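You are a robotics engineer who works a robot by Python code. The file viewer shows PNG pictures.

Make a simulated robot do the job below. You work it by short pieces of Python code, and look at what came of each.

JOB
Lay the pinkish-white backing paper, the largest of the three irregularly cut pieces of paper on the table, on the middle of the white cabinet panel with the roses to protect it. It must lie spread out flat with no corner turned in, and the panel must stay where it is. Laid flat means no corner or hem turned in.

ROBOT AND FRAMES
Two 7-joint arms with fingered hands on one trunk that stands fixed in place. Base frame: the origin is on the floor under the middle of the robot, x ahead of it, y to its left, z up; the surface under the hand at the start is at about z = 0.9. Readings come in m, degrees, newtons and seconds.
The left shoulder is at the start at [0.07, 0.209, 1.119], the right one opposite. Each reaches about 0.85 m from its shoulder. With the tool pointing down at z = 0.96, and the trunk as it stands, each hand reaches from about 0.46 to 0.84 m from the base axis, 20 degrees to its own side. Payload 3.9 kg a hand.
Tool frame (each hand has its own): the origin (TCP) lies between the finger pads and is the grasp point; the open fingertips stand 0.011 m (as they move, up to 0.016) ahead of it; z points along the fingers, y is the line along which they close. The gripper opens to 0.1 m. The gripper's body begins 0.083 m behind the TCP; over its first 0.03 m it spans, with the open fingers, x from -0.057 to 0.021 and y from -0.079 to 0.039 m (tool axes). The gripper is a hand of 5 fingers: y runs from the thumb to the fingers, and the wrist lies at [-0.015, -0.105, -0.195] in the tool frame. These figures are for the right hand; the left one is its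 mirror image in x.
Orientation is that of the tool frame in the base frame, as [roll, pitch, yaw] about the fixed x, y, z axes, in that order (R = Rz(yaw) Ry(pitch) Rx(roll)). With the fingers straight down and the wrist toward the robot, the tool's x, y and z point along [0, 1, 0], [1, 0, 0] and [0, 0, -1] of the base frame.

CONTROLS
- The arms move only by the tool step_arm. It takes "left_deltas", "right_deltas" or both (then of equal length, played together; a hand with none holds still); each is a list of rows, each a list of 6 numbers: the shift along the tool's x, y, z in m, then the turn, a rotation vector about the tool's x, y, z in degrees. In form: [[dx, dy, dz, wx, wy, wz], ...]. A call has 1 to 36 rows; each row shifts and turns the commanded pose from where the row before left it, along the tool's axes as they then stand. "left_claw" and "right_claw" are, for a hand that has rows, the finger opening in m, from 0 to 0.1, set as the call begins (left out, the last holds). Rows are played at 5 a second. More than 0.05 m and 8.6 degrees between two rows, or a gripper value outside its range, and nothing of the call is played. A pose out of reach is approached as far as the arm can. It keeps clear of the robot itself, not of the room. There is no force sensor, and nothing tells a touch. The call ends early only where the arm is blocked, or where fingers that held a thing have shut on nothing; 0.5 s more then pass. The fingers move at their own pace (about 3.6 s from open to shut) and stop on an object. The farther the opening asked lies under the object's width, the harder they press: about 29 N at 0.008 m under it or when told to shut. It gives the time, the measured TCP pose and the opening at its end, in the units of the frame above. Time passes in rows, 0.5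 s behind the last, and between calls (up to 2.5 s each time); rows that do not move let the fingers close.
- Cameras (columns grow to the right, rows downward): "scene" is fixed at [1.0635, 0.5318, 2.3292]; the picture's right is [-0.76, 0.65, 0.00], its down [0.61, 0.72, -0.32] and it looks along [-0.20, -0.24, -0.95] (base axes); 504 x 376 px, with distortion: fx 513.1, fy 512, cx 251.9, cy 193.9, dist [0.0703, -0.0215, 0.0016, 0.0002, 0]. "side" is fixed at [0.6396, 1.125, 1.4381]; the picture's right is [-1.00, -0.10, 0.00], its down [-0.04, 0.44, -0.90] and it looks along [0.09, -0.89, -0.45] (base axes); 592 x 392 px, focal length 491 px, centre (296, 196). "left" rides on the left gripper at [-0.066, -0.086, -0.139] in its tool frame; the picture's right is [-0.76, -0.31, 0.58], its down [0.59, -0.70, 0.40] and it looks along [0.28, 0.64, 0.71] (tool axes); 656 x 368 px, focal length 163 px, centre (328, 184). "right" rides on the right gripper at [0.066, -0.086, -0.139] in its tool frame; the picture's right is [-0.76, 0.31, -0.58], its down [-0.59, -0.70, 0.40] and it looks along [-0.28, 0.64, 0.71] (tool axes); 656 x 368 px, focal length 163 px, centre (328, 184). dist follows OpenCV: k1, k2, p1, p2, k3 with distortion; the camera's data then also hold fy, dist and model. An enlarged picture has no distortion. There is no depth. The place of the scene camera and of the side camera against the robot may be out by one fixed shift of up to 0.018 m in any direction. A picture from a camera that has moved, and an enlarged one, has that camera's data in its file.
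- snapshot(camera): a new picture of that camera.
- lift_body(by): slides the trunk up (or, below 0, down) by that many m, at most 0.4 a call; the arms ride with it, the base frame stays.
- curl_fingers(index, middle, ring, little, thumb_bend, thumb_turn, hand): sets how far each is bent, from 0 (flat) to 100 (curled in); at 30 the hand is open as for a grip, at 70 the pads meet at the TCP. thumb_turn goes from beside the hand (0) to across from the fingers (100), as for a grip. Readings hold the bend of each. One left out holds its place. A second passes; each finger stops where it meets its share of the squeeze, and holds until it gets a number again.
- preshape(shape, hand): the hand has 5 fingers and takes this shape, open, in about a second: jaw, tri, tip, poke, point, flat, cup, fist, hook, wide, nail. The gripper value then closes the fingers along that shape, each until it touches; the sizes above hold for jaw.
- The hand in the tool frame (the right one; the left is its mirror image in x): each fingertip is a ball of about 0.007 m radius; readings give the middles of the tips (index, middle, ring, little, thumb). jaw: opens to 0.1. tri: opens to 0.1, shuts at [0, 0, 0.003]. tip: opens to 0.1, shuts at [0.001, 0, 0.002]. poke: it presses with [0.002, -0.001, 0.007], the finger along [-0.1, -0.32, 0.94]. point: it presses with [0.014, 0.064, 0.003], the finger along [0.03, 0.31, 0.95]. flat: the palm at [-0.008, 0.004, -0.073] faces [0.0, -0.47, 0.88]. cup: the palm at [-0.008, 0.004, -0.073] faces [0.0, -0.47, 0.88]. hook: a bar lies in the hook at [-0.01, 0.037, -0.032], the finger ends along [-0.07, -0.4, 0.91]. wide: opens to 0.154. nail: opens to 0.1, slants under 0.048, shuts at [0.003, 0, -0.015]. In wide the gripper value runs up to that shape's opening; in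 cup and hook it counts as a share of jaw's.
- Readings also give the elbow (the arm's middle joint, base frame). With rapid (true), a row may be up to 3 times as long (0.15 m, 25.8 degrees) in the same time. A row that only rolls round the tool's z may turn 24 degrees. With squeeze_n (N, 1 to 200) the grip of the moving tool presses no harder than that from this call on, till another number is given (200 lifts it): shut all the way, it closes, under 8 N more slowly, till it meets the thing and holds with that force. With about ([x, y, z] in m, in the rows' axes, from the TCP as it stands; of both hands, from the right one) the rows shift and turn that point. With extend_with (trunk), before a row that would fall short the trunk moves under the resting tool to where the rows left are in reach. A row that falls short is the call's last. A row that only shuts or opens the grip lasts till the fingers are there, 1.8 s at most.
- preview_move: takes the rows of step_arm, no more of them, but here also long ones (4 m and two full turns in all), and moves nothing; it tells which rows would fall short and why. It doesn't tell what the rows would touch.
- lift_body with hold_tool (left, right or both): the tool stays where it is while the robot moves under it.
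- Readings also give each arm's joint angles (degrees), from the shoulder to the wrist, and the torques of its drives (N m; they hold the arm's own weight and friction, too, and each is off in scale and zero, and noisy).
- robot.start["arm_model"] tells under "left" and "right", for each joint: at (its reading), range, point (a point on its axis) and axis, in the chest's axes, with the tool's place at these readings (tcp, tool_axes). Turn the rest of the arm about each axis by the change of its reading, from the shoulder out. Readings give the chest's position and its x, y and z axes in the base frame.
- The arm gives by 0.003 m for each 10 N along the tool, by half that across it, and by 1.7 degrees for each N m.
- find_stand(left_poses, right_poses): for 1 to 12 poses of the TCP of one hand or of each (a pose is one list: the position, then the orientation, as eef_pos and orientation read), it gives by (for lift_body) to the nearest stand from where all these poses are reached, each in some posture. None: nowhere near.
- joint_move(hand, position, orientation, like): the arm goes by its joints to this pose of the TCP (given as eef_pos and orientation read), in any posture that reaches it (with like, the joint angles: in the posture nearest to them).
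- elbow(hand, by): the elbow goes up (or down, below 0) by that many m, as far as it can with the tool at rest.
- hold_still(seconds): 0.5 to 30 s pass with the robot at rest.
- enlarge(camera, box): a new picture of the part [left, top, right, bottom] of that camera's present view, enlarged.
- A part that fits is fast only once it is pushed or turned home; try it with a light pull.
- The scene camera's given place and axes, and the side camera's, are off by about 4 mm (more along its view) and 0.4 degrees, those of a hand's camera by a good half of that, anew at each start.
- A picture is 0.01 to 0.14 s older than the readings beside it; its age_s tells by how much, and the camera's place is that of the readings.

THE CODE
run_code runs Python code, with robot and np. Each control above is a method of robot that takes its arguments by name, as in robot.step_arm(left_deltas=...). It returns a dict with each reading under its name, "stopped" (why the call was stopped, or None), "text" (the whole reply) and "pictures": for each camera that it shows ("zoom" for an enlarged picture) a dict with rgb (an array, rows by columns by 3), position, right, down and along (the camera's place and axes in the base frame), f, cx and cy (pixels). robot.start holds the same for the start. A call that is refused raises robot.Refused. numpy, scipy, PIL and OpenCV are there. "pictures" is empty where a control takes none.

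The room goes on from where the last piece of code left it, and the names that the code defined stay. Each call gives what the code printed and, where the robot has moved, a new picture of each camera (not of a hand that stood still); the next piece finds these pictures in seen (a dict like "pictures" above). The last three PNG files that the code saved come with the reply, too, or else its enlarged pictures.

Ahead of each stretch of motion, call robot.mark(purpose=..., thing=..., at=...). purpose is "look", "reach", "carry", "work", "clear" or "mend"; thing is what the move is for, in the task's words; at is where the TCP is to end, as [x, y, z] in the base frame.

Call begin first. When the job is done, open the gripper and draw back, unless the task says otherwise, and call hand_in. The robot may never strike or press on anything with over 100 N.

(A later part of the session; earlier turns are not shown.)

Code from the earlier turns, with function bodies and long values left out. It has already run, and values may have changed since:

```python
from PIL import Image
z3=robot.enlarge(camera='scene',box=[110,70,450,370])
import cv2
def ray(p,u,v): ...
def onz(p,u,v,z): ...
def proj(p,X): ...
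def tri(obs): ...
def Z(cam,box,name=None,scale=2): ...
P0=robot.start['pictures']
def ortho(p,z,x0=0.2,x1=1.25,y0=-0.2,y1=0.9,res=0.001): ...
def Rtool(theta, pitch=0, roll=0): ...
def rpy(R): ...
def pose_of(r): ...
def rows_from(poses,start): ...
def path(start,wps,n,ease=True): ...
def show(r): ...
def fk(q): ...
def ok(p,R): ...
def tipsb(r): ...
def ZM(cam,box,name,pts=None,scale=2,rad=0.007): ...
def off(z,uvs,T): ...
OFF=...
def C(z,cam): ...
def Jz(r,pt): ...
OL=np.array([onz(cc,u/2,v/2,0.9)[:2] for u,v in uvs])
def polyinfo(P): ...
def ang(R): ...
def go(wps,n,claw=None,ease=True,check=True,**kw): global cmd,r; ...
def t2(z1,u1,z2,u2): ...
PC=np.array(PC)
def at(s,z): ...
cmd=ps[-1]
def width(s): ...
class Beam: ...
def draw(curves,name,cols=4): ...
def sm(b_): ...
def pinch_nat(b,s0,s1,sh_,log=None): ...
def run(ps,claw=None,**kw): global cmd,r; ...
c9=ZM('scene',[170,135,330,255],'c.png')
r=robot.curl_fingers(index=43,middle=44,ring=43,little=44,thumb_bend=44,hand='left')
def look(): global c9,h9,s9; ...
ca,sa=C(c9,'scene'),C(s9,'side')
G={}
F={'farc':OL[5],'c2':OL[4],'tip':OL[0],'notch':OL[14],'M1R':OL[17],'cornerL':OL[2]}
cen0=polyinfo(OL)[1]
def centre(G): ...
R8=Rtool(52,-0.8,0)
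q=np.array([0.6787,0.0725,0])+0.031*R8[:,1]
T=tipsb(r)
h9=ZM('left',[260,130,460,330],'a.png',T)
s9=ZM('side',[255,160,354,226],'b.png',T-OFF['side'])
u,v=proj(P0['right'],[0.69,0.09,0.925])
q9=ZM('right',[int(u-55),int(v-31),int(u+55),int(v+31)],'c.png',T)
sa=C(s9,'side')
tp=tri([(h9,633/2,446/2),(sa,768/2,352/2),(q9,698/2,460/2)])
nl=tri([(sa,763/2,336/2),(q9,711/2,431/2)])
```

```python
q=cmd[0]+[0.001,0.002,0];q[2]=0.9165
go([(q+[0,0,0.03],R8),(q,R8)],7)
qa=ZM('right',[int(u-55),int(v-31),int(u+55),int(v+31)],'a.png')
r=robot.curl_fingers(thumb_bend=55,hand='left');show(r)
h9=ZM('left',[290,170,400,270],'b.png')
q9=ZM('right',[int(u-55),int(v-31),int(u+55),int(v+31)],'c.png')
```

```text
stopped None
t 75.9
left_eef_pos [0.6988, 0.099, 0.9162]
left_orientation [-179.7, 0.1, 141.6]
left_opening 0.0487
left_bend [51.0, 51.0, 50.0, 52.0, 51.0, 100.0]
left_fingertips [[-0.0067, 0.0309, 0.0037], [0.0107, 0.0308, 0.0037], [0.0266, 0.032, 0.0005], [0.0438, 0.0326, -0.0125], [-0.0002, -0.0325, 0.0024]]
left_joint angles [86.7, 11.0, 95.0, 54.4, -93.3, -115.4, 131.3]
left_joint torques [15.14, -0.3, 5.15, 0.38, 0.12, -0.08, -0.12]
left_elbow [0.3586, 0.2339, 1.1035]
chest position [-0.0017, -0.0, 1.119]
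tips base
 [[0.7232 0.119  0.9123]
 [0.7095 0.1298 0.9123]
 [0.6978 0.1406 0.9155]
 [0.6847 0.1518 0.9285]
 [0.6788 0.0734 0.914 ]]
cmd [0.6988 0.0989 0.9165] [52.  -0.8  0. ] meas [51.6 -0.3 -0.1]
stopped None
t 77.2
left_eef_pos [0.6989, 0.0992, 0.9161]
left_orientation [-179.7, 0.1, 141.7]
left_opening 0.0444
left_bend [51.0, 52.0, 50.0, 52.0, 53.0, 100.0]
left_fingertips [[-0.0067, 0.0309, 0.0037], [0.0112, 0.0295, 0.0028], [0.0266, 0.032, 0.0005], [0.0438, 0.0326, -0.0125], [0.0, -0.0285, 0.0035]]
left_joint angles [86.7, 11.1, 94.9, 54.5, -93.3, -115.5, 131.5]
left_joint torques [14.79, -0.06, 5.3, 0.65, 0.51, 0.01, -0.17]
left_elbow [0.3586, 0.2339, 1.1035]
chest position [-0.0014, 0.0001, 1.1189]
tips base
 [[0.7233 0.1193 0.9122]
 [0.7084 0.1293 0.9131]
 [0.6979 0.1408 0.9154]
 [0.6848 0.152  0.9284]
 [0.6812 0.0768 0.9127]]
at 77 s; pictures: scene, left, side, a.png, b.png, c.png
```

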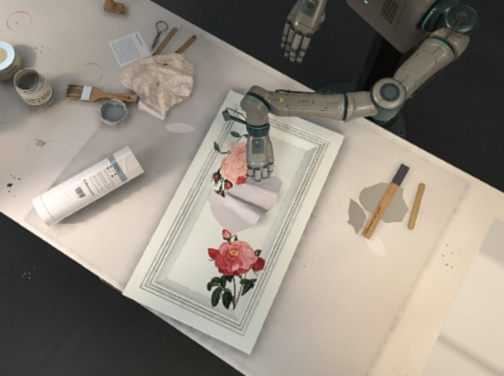

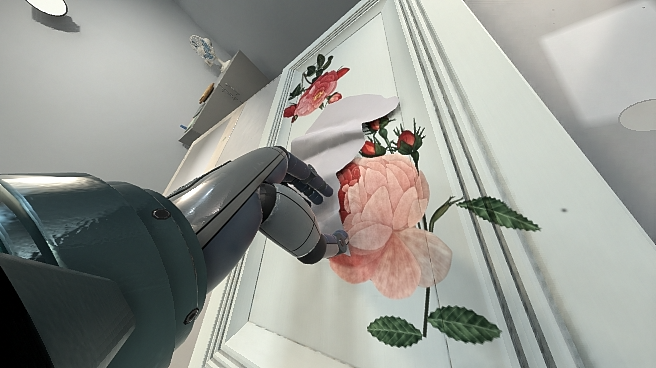

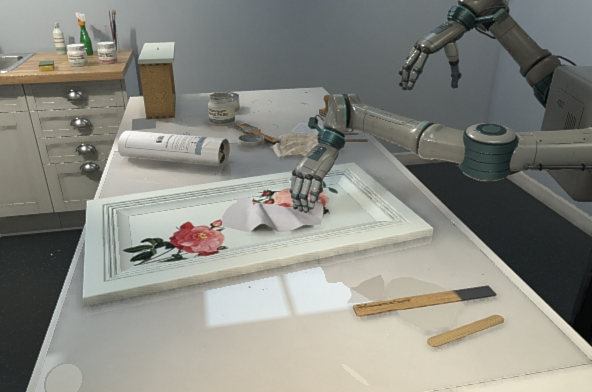

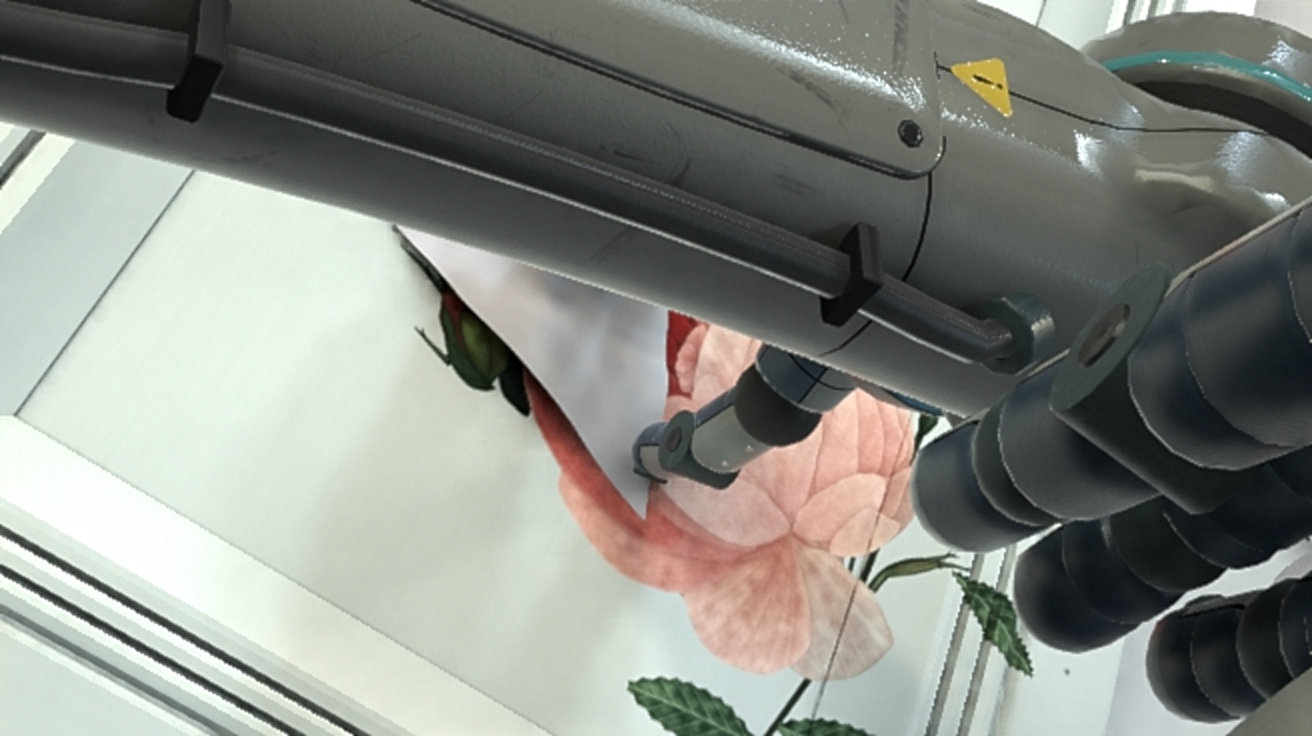

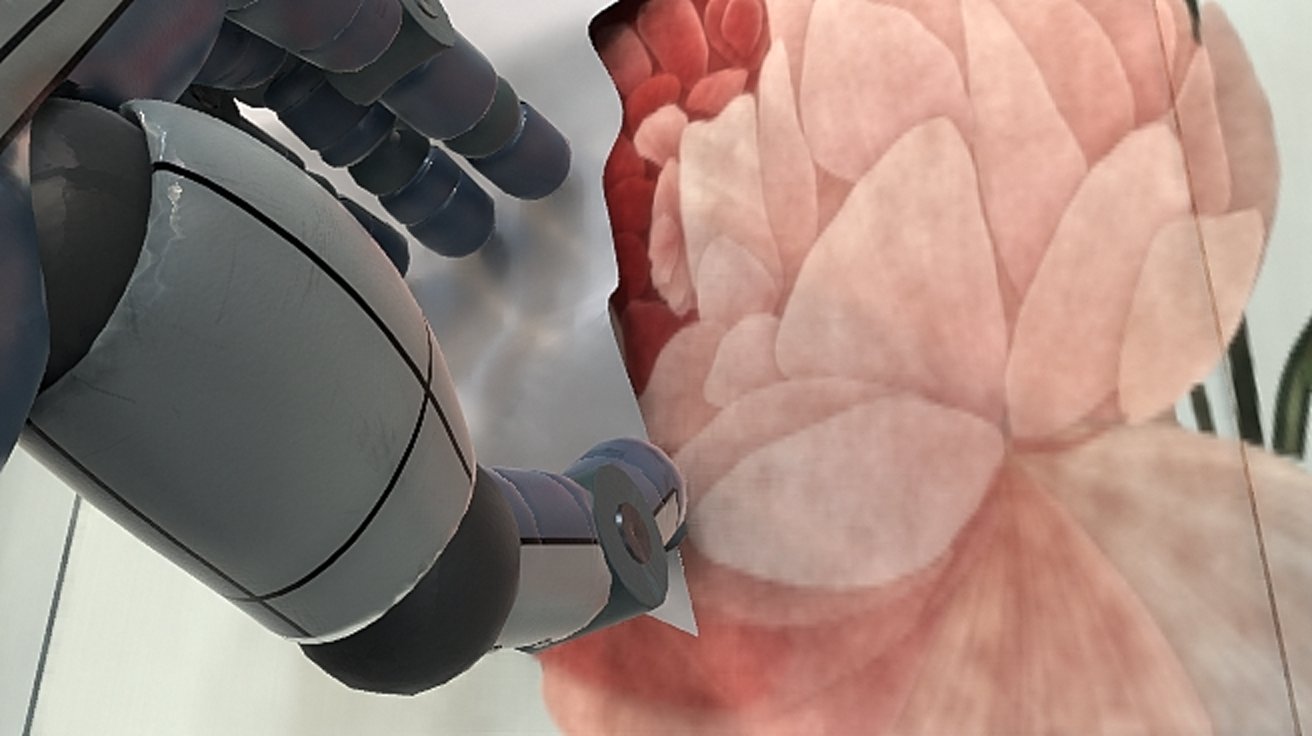

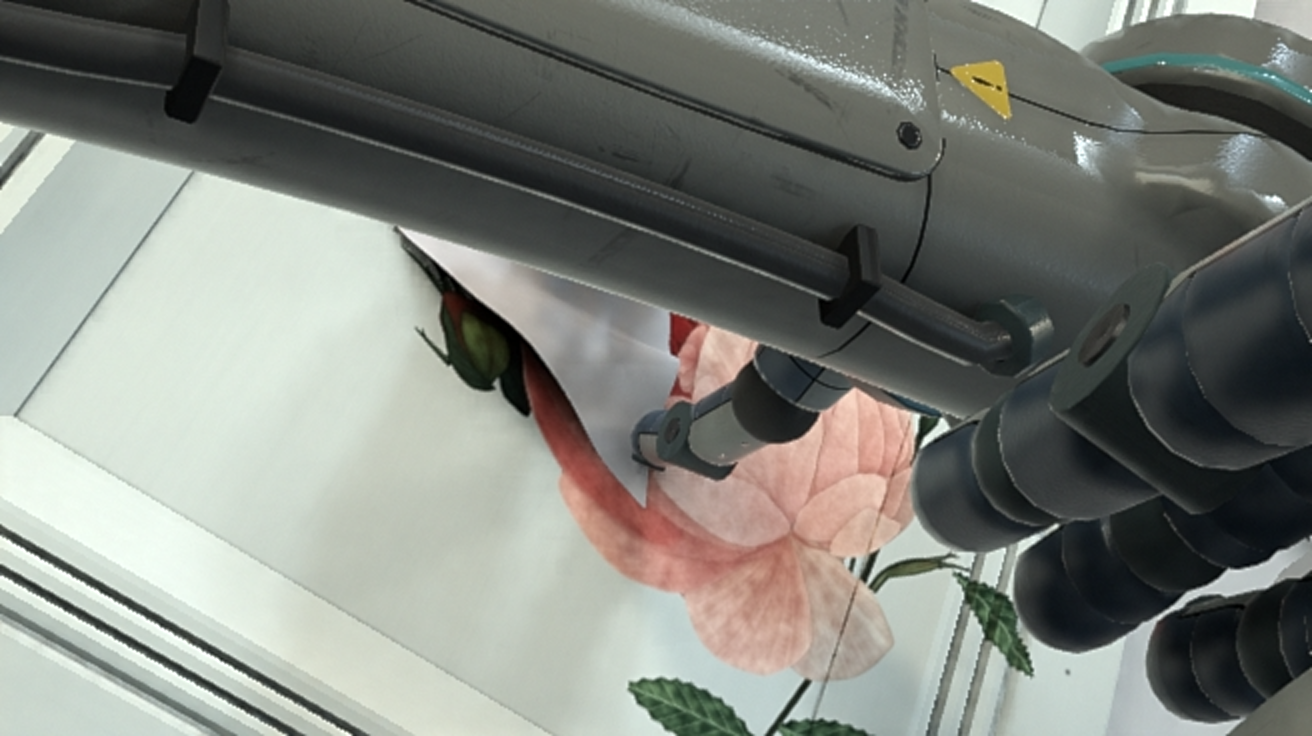

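```python
r=robot.curl_fingers(thumb_bend=57,hand='left');show(r)
qa=ZM('right',[int(u-55),int(v-31),int(u+55),int(v+31)],'a.png')
Fw=np.array([0.045,0.020,0.001])
robot.mark(purpose='carry',thing='pinkish-white backing paper',at=list(q+Fw))
go([(q+Fw,R8)],7)
s9=ZM('side',[180,160,330,260],'b.png')
c9=ZM('scene',[170,145,330,265],'c.png')
```

```text
stopped None
t 78.1
left_eef_pos [0.6984, 0.0981, 0.9179]
left_orientation [-179.1, 0.3, 141.6]
left_opening 0.0436
left_bend [51.0, 51.0, 50.0, 52.0, 54.0, 100.0]
left_fingertips [[-0.0067, 0.0309, 0.0037], [0.0109, 0.0308, 0.0041], [0.0266, 0.032, 0.0005], [0.0438, 0.0326, -0.0125], [-0.0001, -0.0275, 0.0031]]
left_joint angles [86.8, 11.2, 95.2, 54.4, -93.0, -115.5, 131.3]
left_joint torques [14.15, 0.15, 4.71, 0.52, 0.09, -0.17, -0.12]
left_elbow [0.3602, 0.2363, 1.1052]
chest position [-0.0017, -0.0, 1.1189]
tips base
 [[0.7228 0.1181 0.9138]
 [0.709  0.1289 0.9133]
 [0.6974 0.1397 0.9168]
 [0.6844 0.151  0.9297]
 [0.6814 0.0764 0.9152]]
stopped None
t 79.9
left_eef_pos [0.7428, 0.1166, 0.9179]
left_orientation [-179.0, 0.1, 141.9]
left_opening 0.0476
left_bend [51.0, 51.0, 50.0, 52.0, 55.0, 100.0]
left_fingertips [[-0.0067, 0.0309, 0.0037], [0.011, 0.0308, 0.0035], [0.0266, 0.032, 0.0005], [0.0438, 0.0326, -0.0125], [0.0023, -0.0304, 0.004]]
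left_joint angles [88.6, 0.1, 93.4, 28.3, -97.5, -101.9, 113.4]
left_joint torques [16.76, 1.24, 2.76, 0.26, -0.64, -0.01, 0.06]
left_elbow [0.358, 0.1788, 1.1139]
chest position [-0.0019, -0.0002, 1.1189]
tips base
 [[0.7671 0.1367 0.9137]
 [0.7531 0.1476 0.9138]
 [0.7416 0.1582 0.9168]
 [0.7286 0.1695 0.9298]
 [0.7222 0.094  0.9144]]
cmd [0.7438 0.1189 0.9175] [52.  -0.8 -0. ] meas [51.9 -1.  -0.1]
at 80 s; pictures: scene, left, side, a.png, b.png, c.png
```

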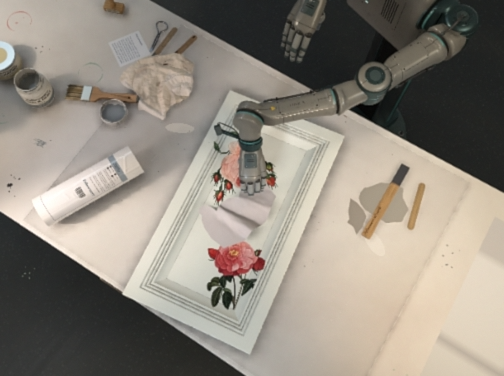

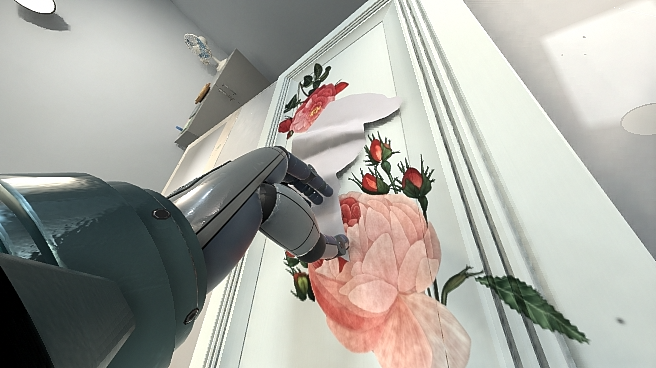

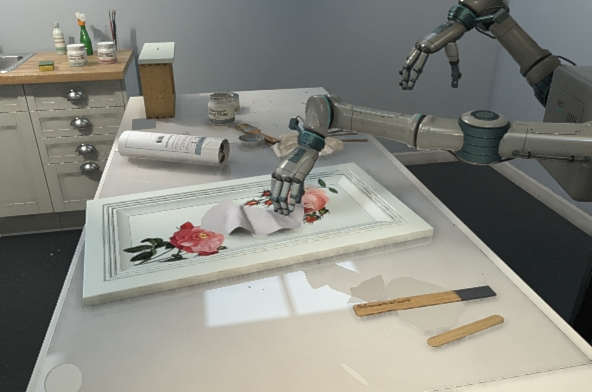

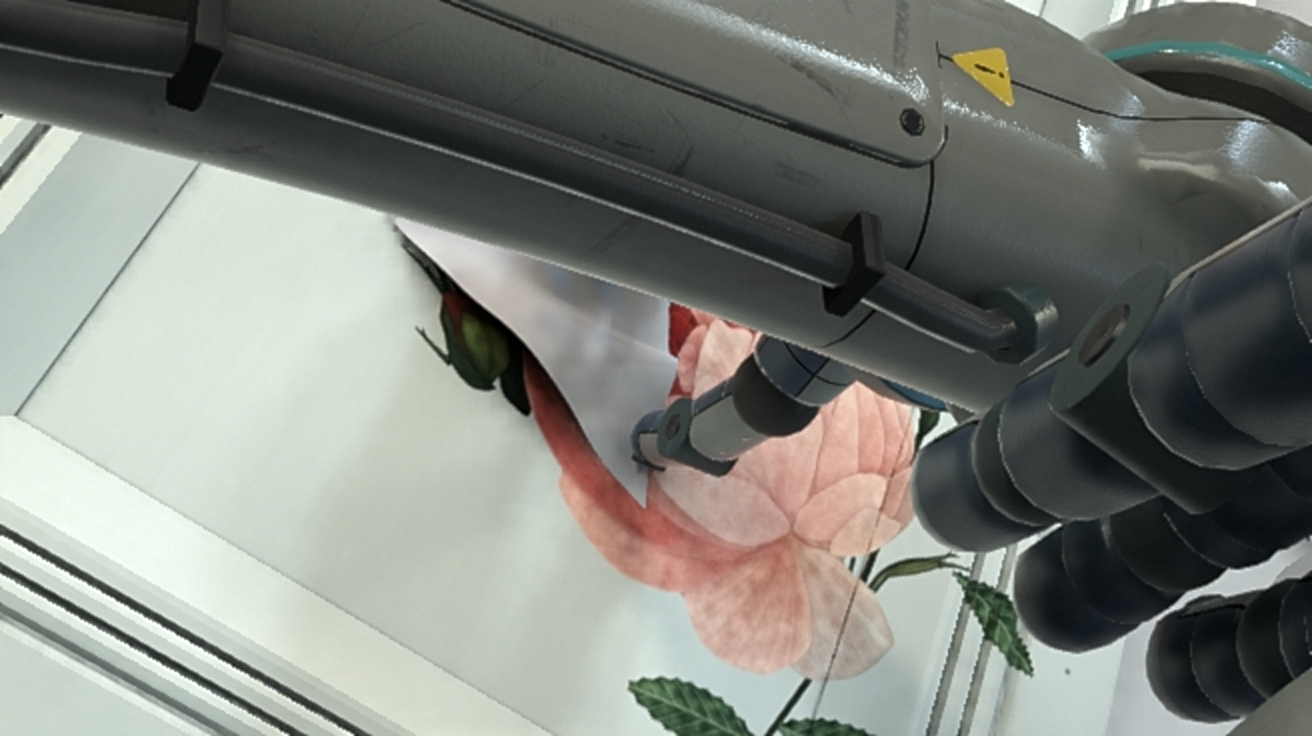

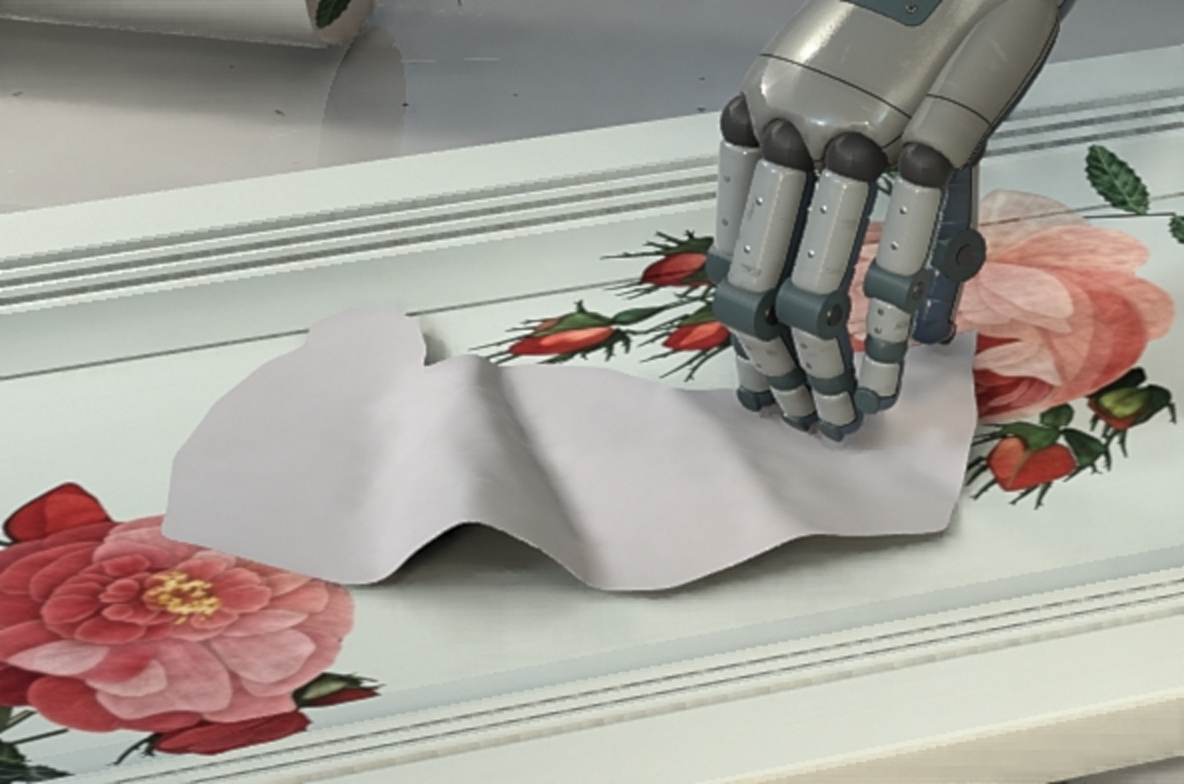

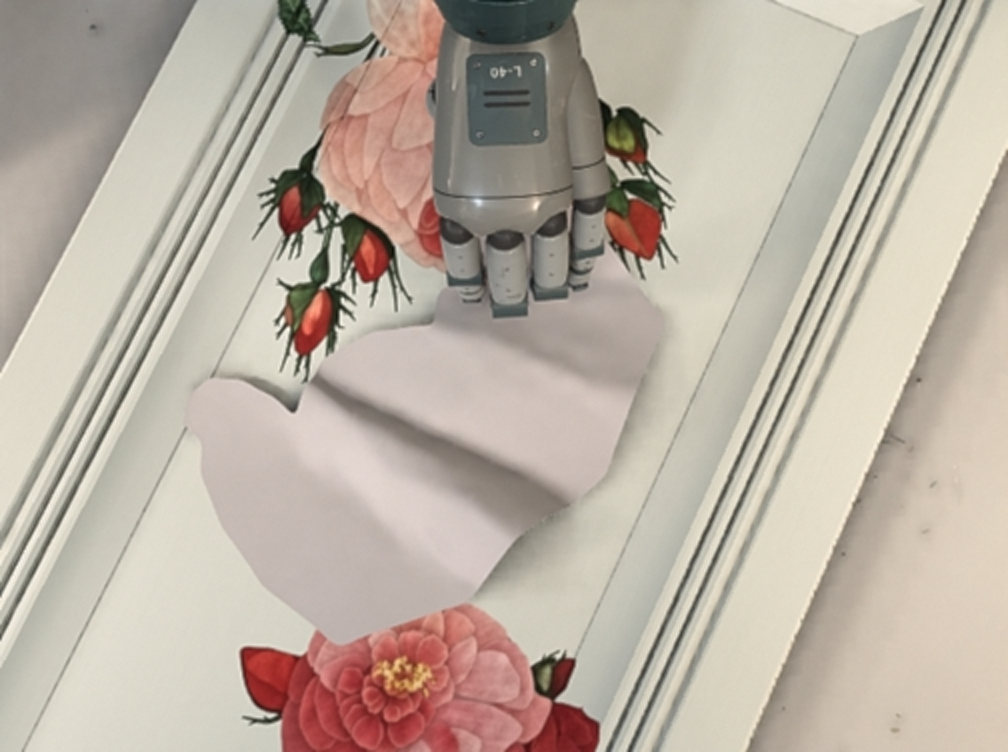

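```python
robot.mark(purpose='clear',thing='pinkish-white backing paper',at=list(cmd[0]+[-0.004,-0.002,0.042]))
go([(cmd[0]+[0,0,0.02],R8),(cmd[0]+[-0.004,-0.002,0.042],R8)],5)
s9=ZM('side',[180,160,330,260],'b.png')
h9=ZM('left',[260,90,460,300],'a.png')
u,v=proj(P0['right'],[0.76,0.14,0.915])
q9=ZM('right',[int(u-55),int(v-31),int(u+55),int(v+31)],'c.png')
```

```text
stopped None
t 81.2
left_eef_pos [0.7397, 0.1162, 0.956]
left_orientation [-179.3, 0.1, 142.1]
left_opening 0.0437
left_bend [51.0, 51.0, 50.0, 52.0, 57.0, 100.0]
left_fingertips [[-0.0067, 0.0309, 0.0037], [0.0107, 0.0312, 0.0039], [0.0266, 0.032, 0.0005], [0.0438, 0.0326, -0.0125], [-0.0001, -0.028, 0.0042]]
left_joint angles [92.1, 1.4, 93.5, 31.3, -93.9, -106.9, 115.5]
left_joint torques [20.41, 0.79, 4.45, 0.56, -0.64, -0.39, -0.02]
left_elbow [0.3584, 0.1849, 1.1306]
chest position [-0.0003, -0.0005, 1.1193]
tips base
 [[0.7639 0.1364 0.9519]
 [0.7504 0.1473 0.9517]
 [0.7384 0.1578 0.9551]
 [0.7252 0.169  0.968 ]
 [0.7226 0.094  0.9521]]
cmd [0.7398 0.1169 0.9595] [52.  -0.8  0. ] meas [52.1 -0.7 -0.1]
at 81 s; pictures: scene, left, side, b.png, a.png, c.png
```

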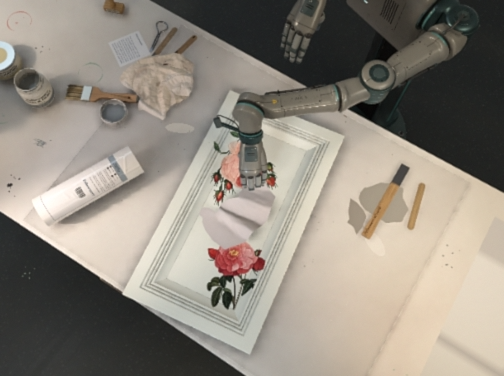

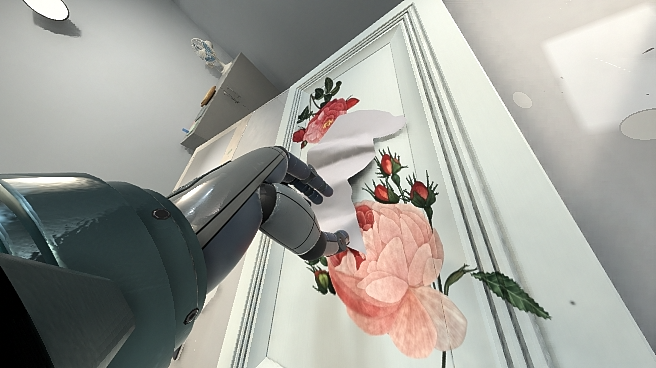

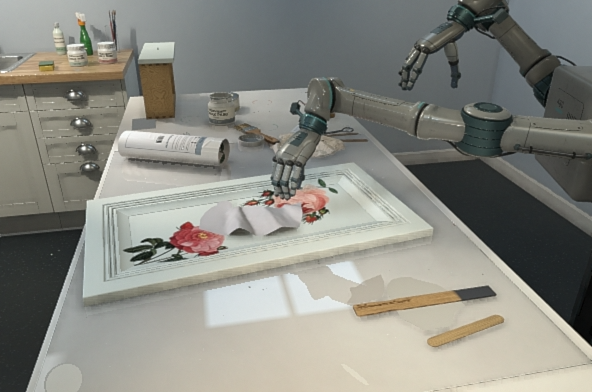

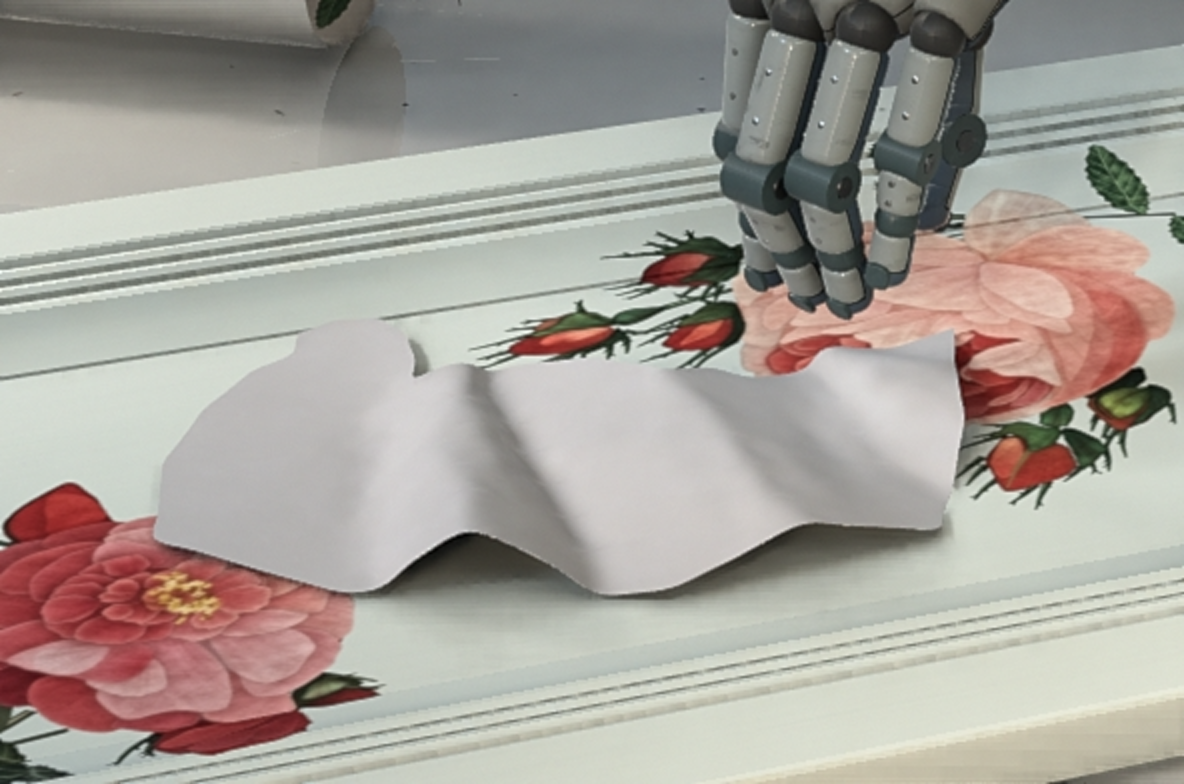

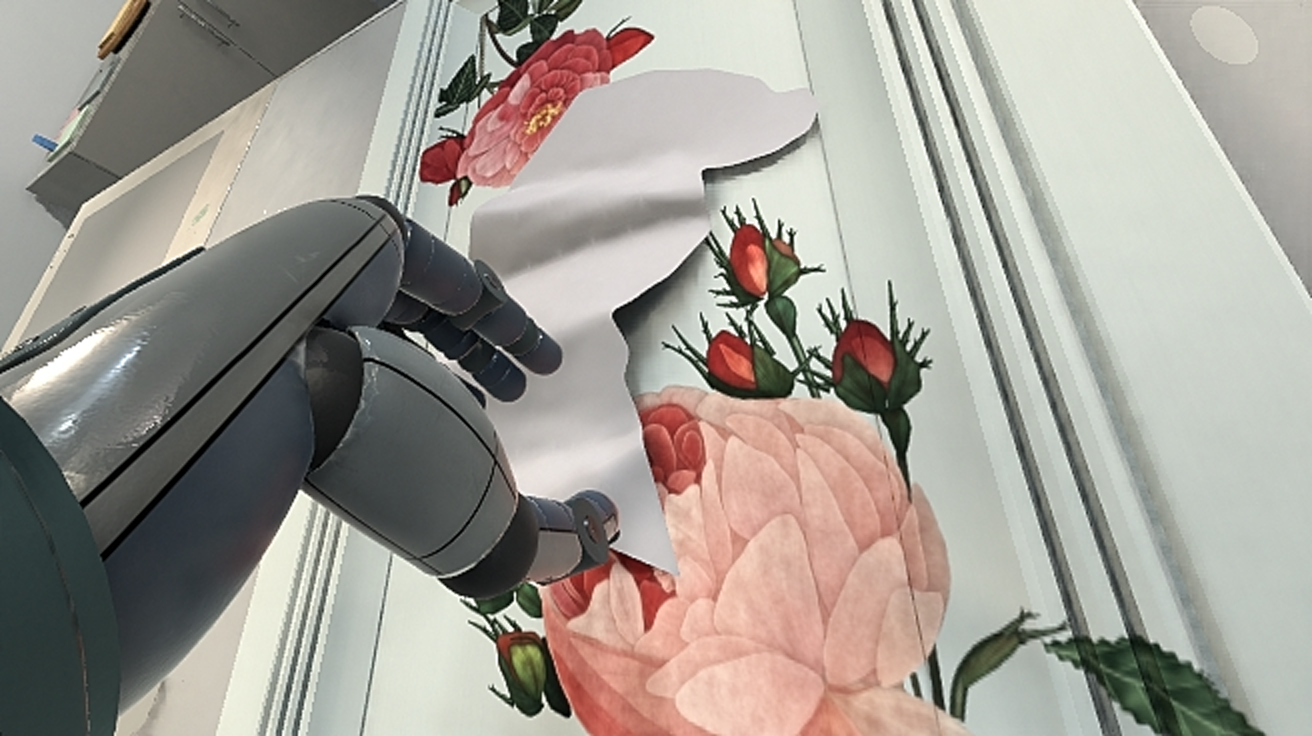

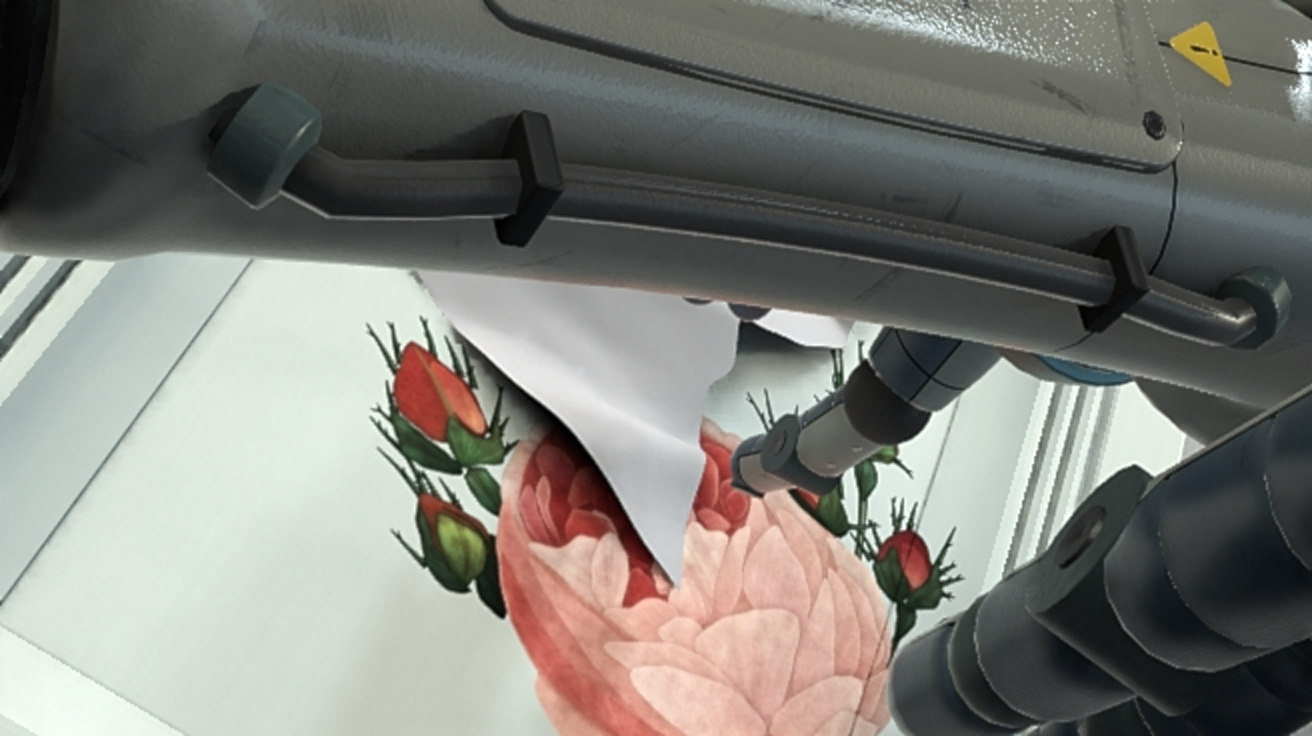

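```python
c9=ZM('scene',[170,145,330,265],'c.png')
sa=C(s9,'side');G={}
for n,u1,u2 in [('tip',(952,329),(679,575)),('notch',(414,377),(702,169))]:
    G[n]=t2(sa,u1,h9,u2)[0];print(n,t2(sa,u1,h9,u2))
print('hump',t2(sa,(826,349),q9,(705,455)))
G['farc']=onz(sa,154/2,540/2,0.909);G['c2']=onz(sa,358/2,593/2,0.9085)
print(G)
```

```text
tip (array([0.7165, 0.0863, 0.9094]), [0.0001, 0.0001])
notch (array([0.8691, 0.1383, 0.9115]), [0.0015, 0.0015])
hump (array([0.7515, 0.1126, 0.9142]), [0.0002, 0.0002])
{'tip': array([0.7165, 0.0863, 0.9094]), 'notch': array([0.8691, 0.1383, 0.9115]), 'farc': array([0.9223, 0.2327, 0.909 ]), 'c2': array([0.8607, 0.2539, 0.9085])}
at 81 s; pictures: c.png
```

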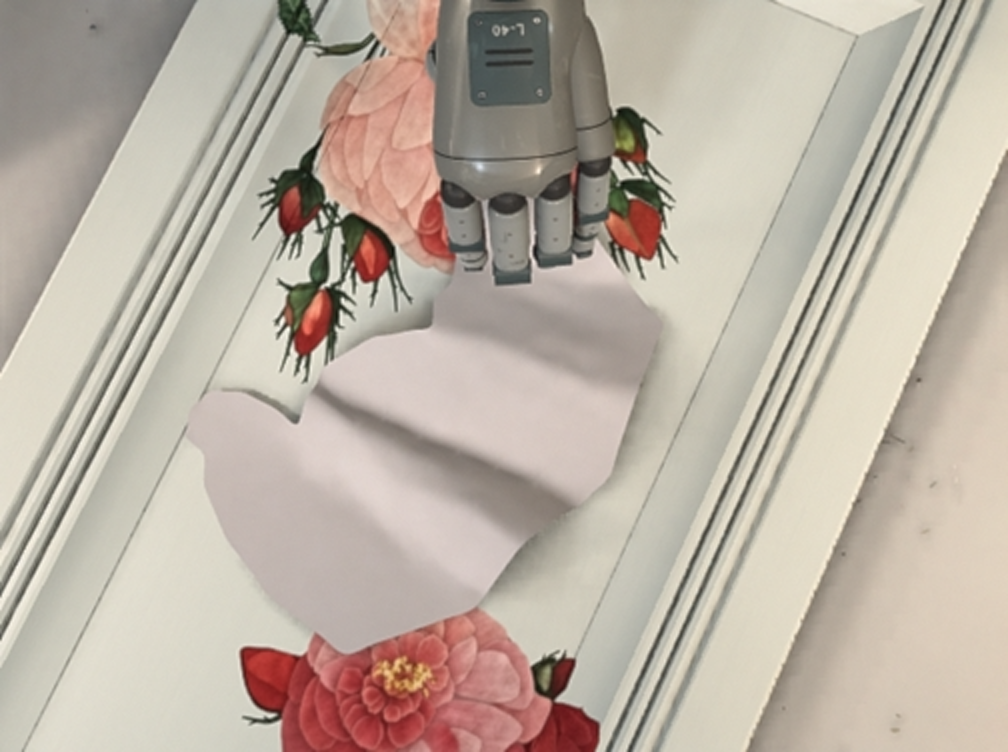

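```python
ca=C(c9,'scene')
for n,u1,u2 in [('farc',(346,654),(154,540)),('c2',(475,608),(358,593)),('M2L',(526,540),(470,533)),('M1L',(638,390),(805,524)),('cornerL',(662,320),(941,529))]:
    G[n]=t2(ca,u1,sa,u2)[0];print(n,t2(ca,u1,sa,u2))
G['M1R']=t2(ca,(430,328),h9,(611,315))[0];print(G['M1R'])
print(centre(G))
pts=[G['tip'],onz(sa,965/2,420/2,0.912),G['cornerL'],G['M1L']]+[onz(ca,u_/2,v_/2,z) for u_,v_,z in [(609,478,0.909),(575,507,0.908)]]+[G['M2L'],G['c2'],G['farc']]+[onz(ca,u_/2,v_/2,z) for u_,v_,z in [(263,591,.908),(226,533,.908),(204,485,.908),(203,452,.908),(186,434,.909),(192,408,.909),(214,391,.909),(246,392,.909),(297,423,.911),(324,368,.91),(372,337,.915)]]+[G['M1R']]+[onz(ca,u_/2,v_/2,z) for u_,v_,z in [(437,297,.916),(452,280,.913)]]
A_,c_,_=polyinfo(np.array(pts)[:,:2]);print(A_/polyinfo(OL)[0],c_,c_-PC.mean(0)[:2])
```

```text
farc (array([0.9218, 0.233 , 0.9094]), [0.0005, 0.0005])
c2 (array([0.8622, 0.2532, 0.9075]), [0.0012, 0.0012])
M2L (array([0.8295, 0.2484, 0.926 ]), [0.0011, 0.0011])
M1L (array([0.7433, 0.2264, 0.9208]), [0.0005, 0.0005])
cornerL (array([0.709 , 0.2052, 0.9086]), [0.0002, 0.0002])
[0.7945 0.1429 0.9212]
(array([0.8184, 0.1806]), np.float64(0.9423161314364426))
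0.9479060401006284 [0.8204 0.1789] [0.0006 0.0044]
at 81 s; pictures: none, as the robot has not moved
```

```python
pe=np.array([0.52,0.33,1.14])
robot.mark(purpose='clear',thing='pinkish-white backing paper',at=list(pe))
go([(cmd[0]+[-0.03,0.02,0.06],Rtool(46,0,0)),(pe,Rtool(22,0,0))],13,claw=0.1)
s9=ZM('side',[180,160,330,260],'b.png')
cE=ZM('scene',[60,85,425,357],'c.png')
now=robot.enlarge(camera='scene',box=[110,70,450,370])['pictures']['zoom']
Image.fromarray(np.hstack([z3['pictures']['zoom']['rgb'],now['rgb'],cv2.absdiff(now['rgb'],z3['pictures']['zoom']['rgb'])])).save('a.png')
```

```text
stopped None
t 84.2
left_eef_pos [0.5215, 0.3293, 1.1371]
left_orientation [179.7, 0.1, 112.2]
left_opening 0.0993
left_bend [30.0, 30.0, 30.0, 31.0, 28.0, 98.0]
left_fingertips [[-0.0057, 0.0551, 0.0001], [0.0116, 0.0574, 0.0027], [0.0279, 0.0576, 0.0], [0.0426, 0.0526, -0.0188], [-0.0003, -0.0583, 0.0032]]
left_joint angles [98.0, 70.7, 116.8, 108.0, -64.5, -125.9, 96.1]
left_joint torques [11.56, -1.44, 8.0, -1.06, -0.48, -0.19, 0.0]
left_elbow [0.1897, 0.471, 1.1509]
chest position [-0.0002, -0.0004, 1.1191]
tips base
 [[0.5747 0.3448 1.1373]
 [0.5703 0.3617 1.1347]
 [0.5643 0.3769 1.1374]
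 [0.554  0.3886 1.1561]
 [0.4677 0.307  1.1336]]
cmd [0.52 0.33 1.14] [22.  0.  0.] meas [22.2  0.3 -0.1]
at 84 s; pictures: scene, left, side, b.png, c.png, a.png
```

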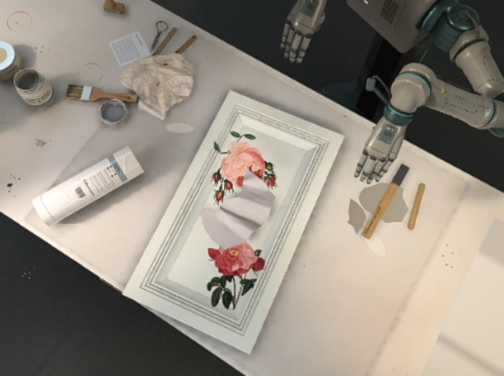

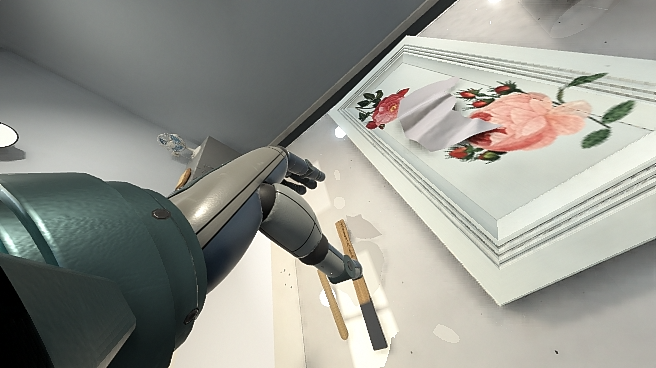

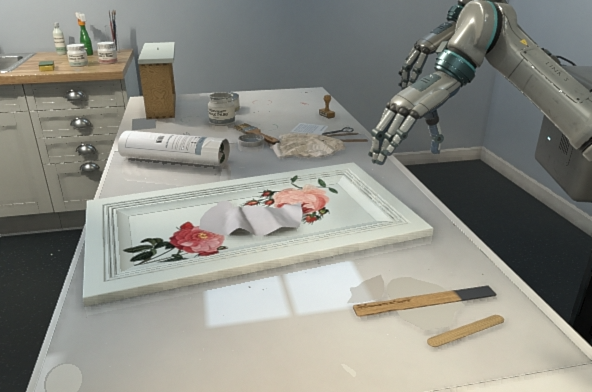

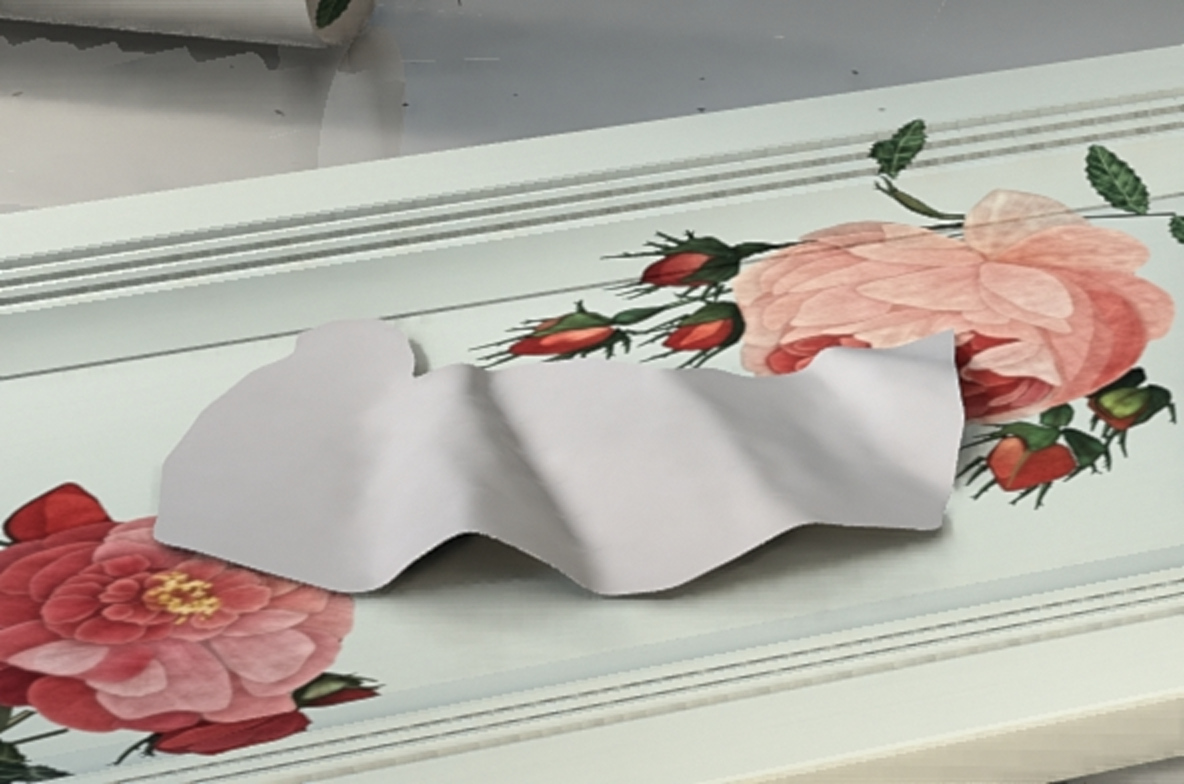

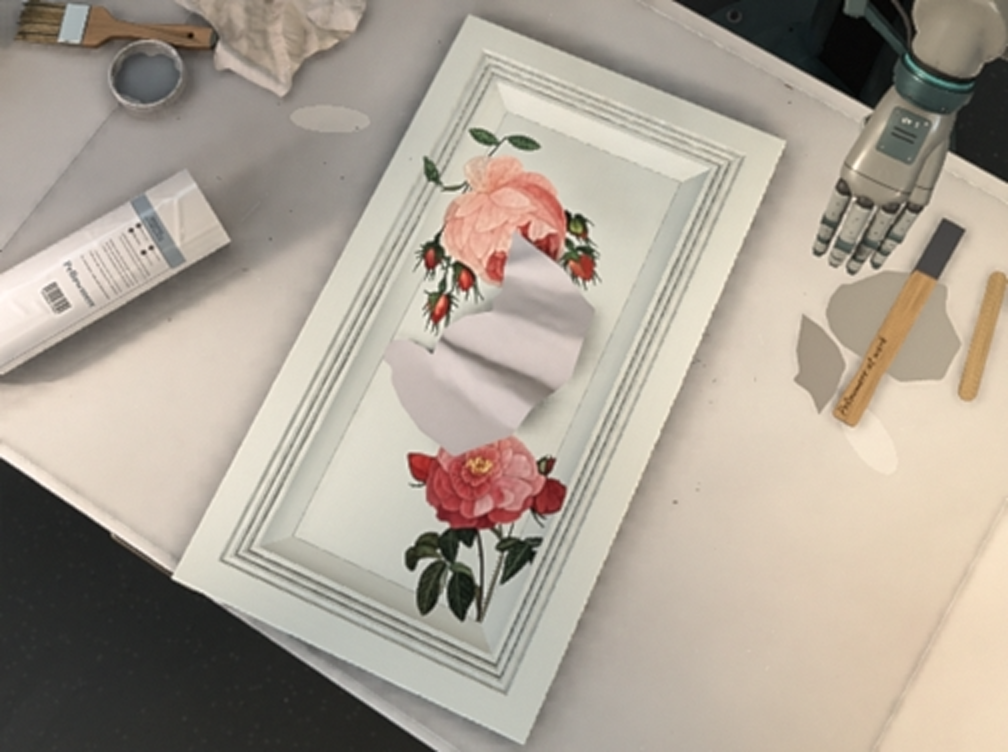

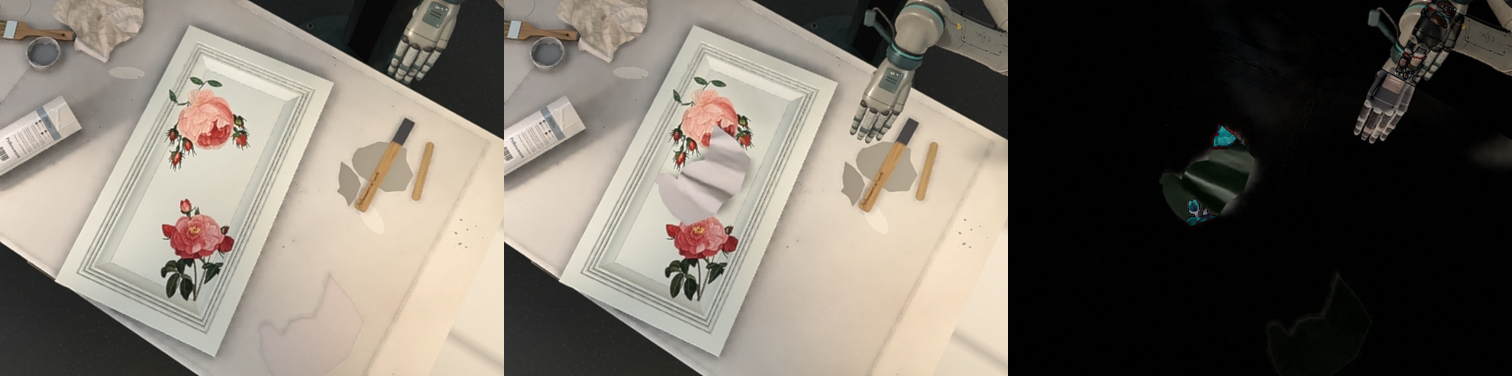

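Request:
hand_in()

```text
Handed in.
```

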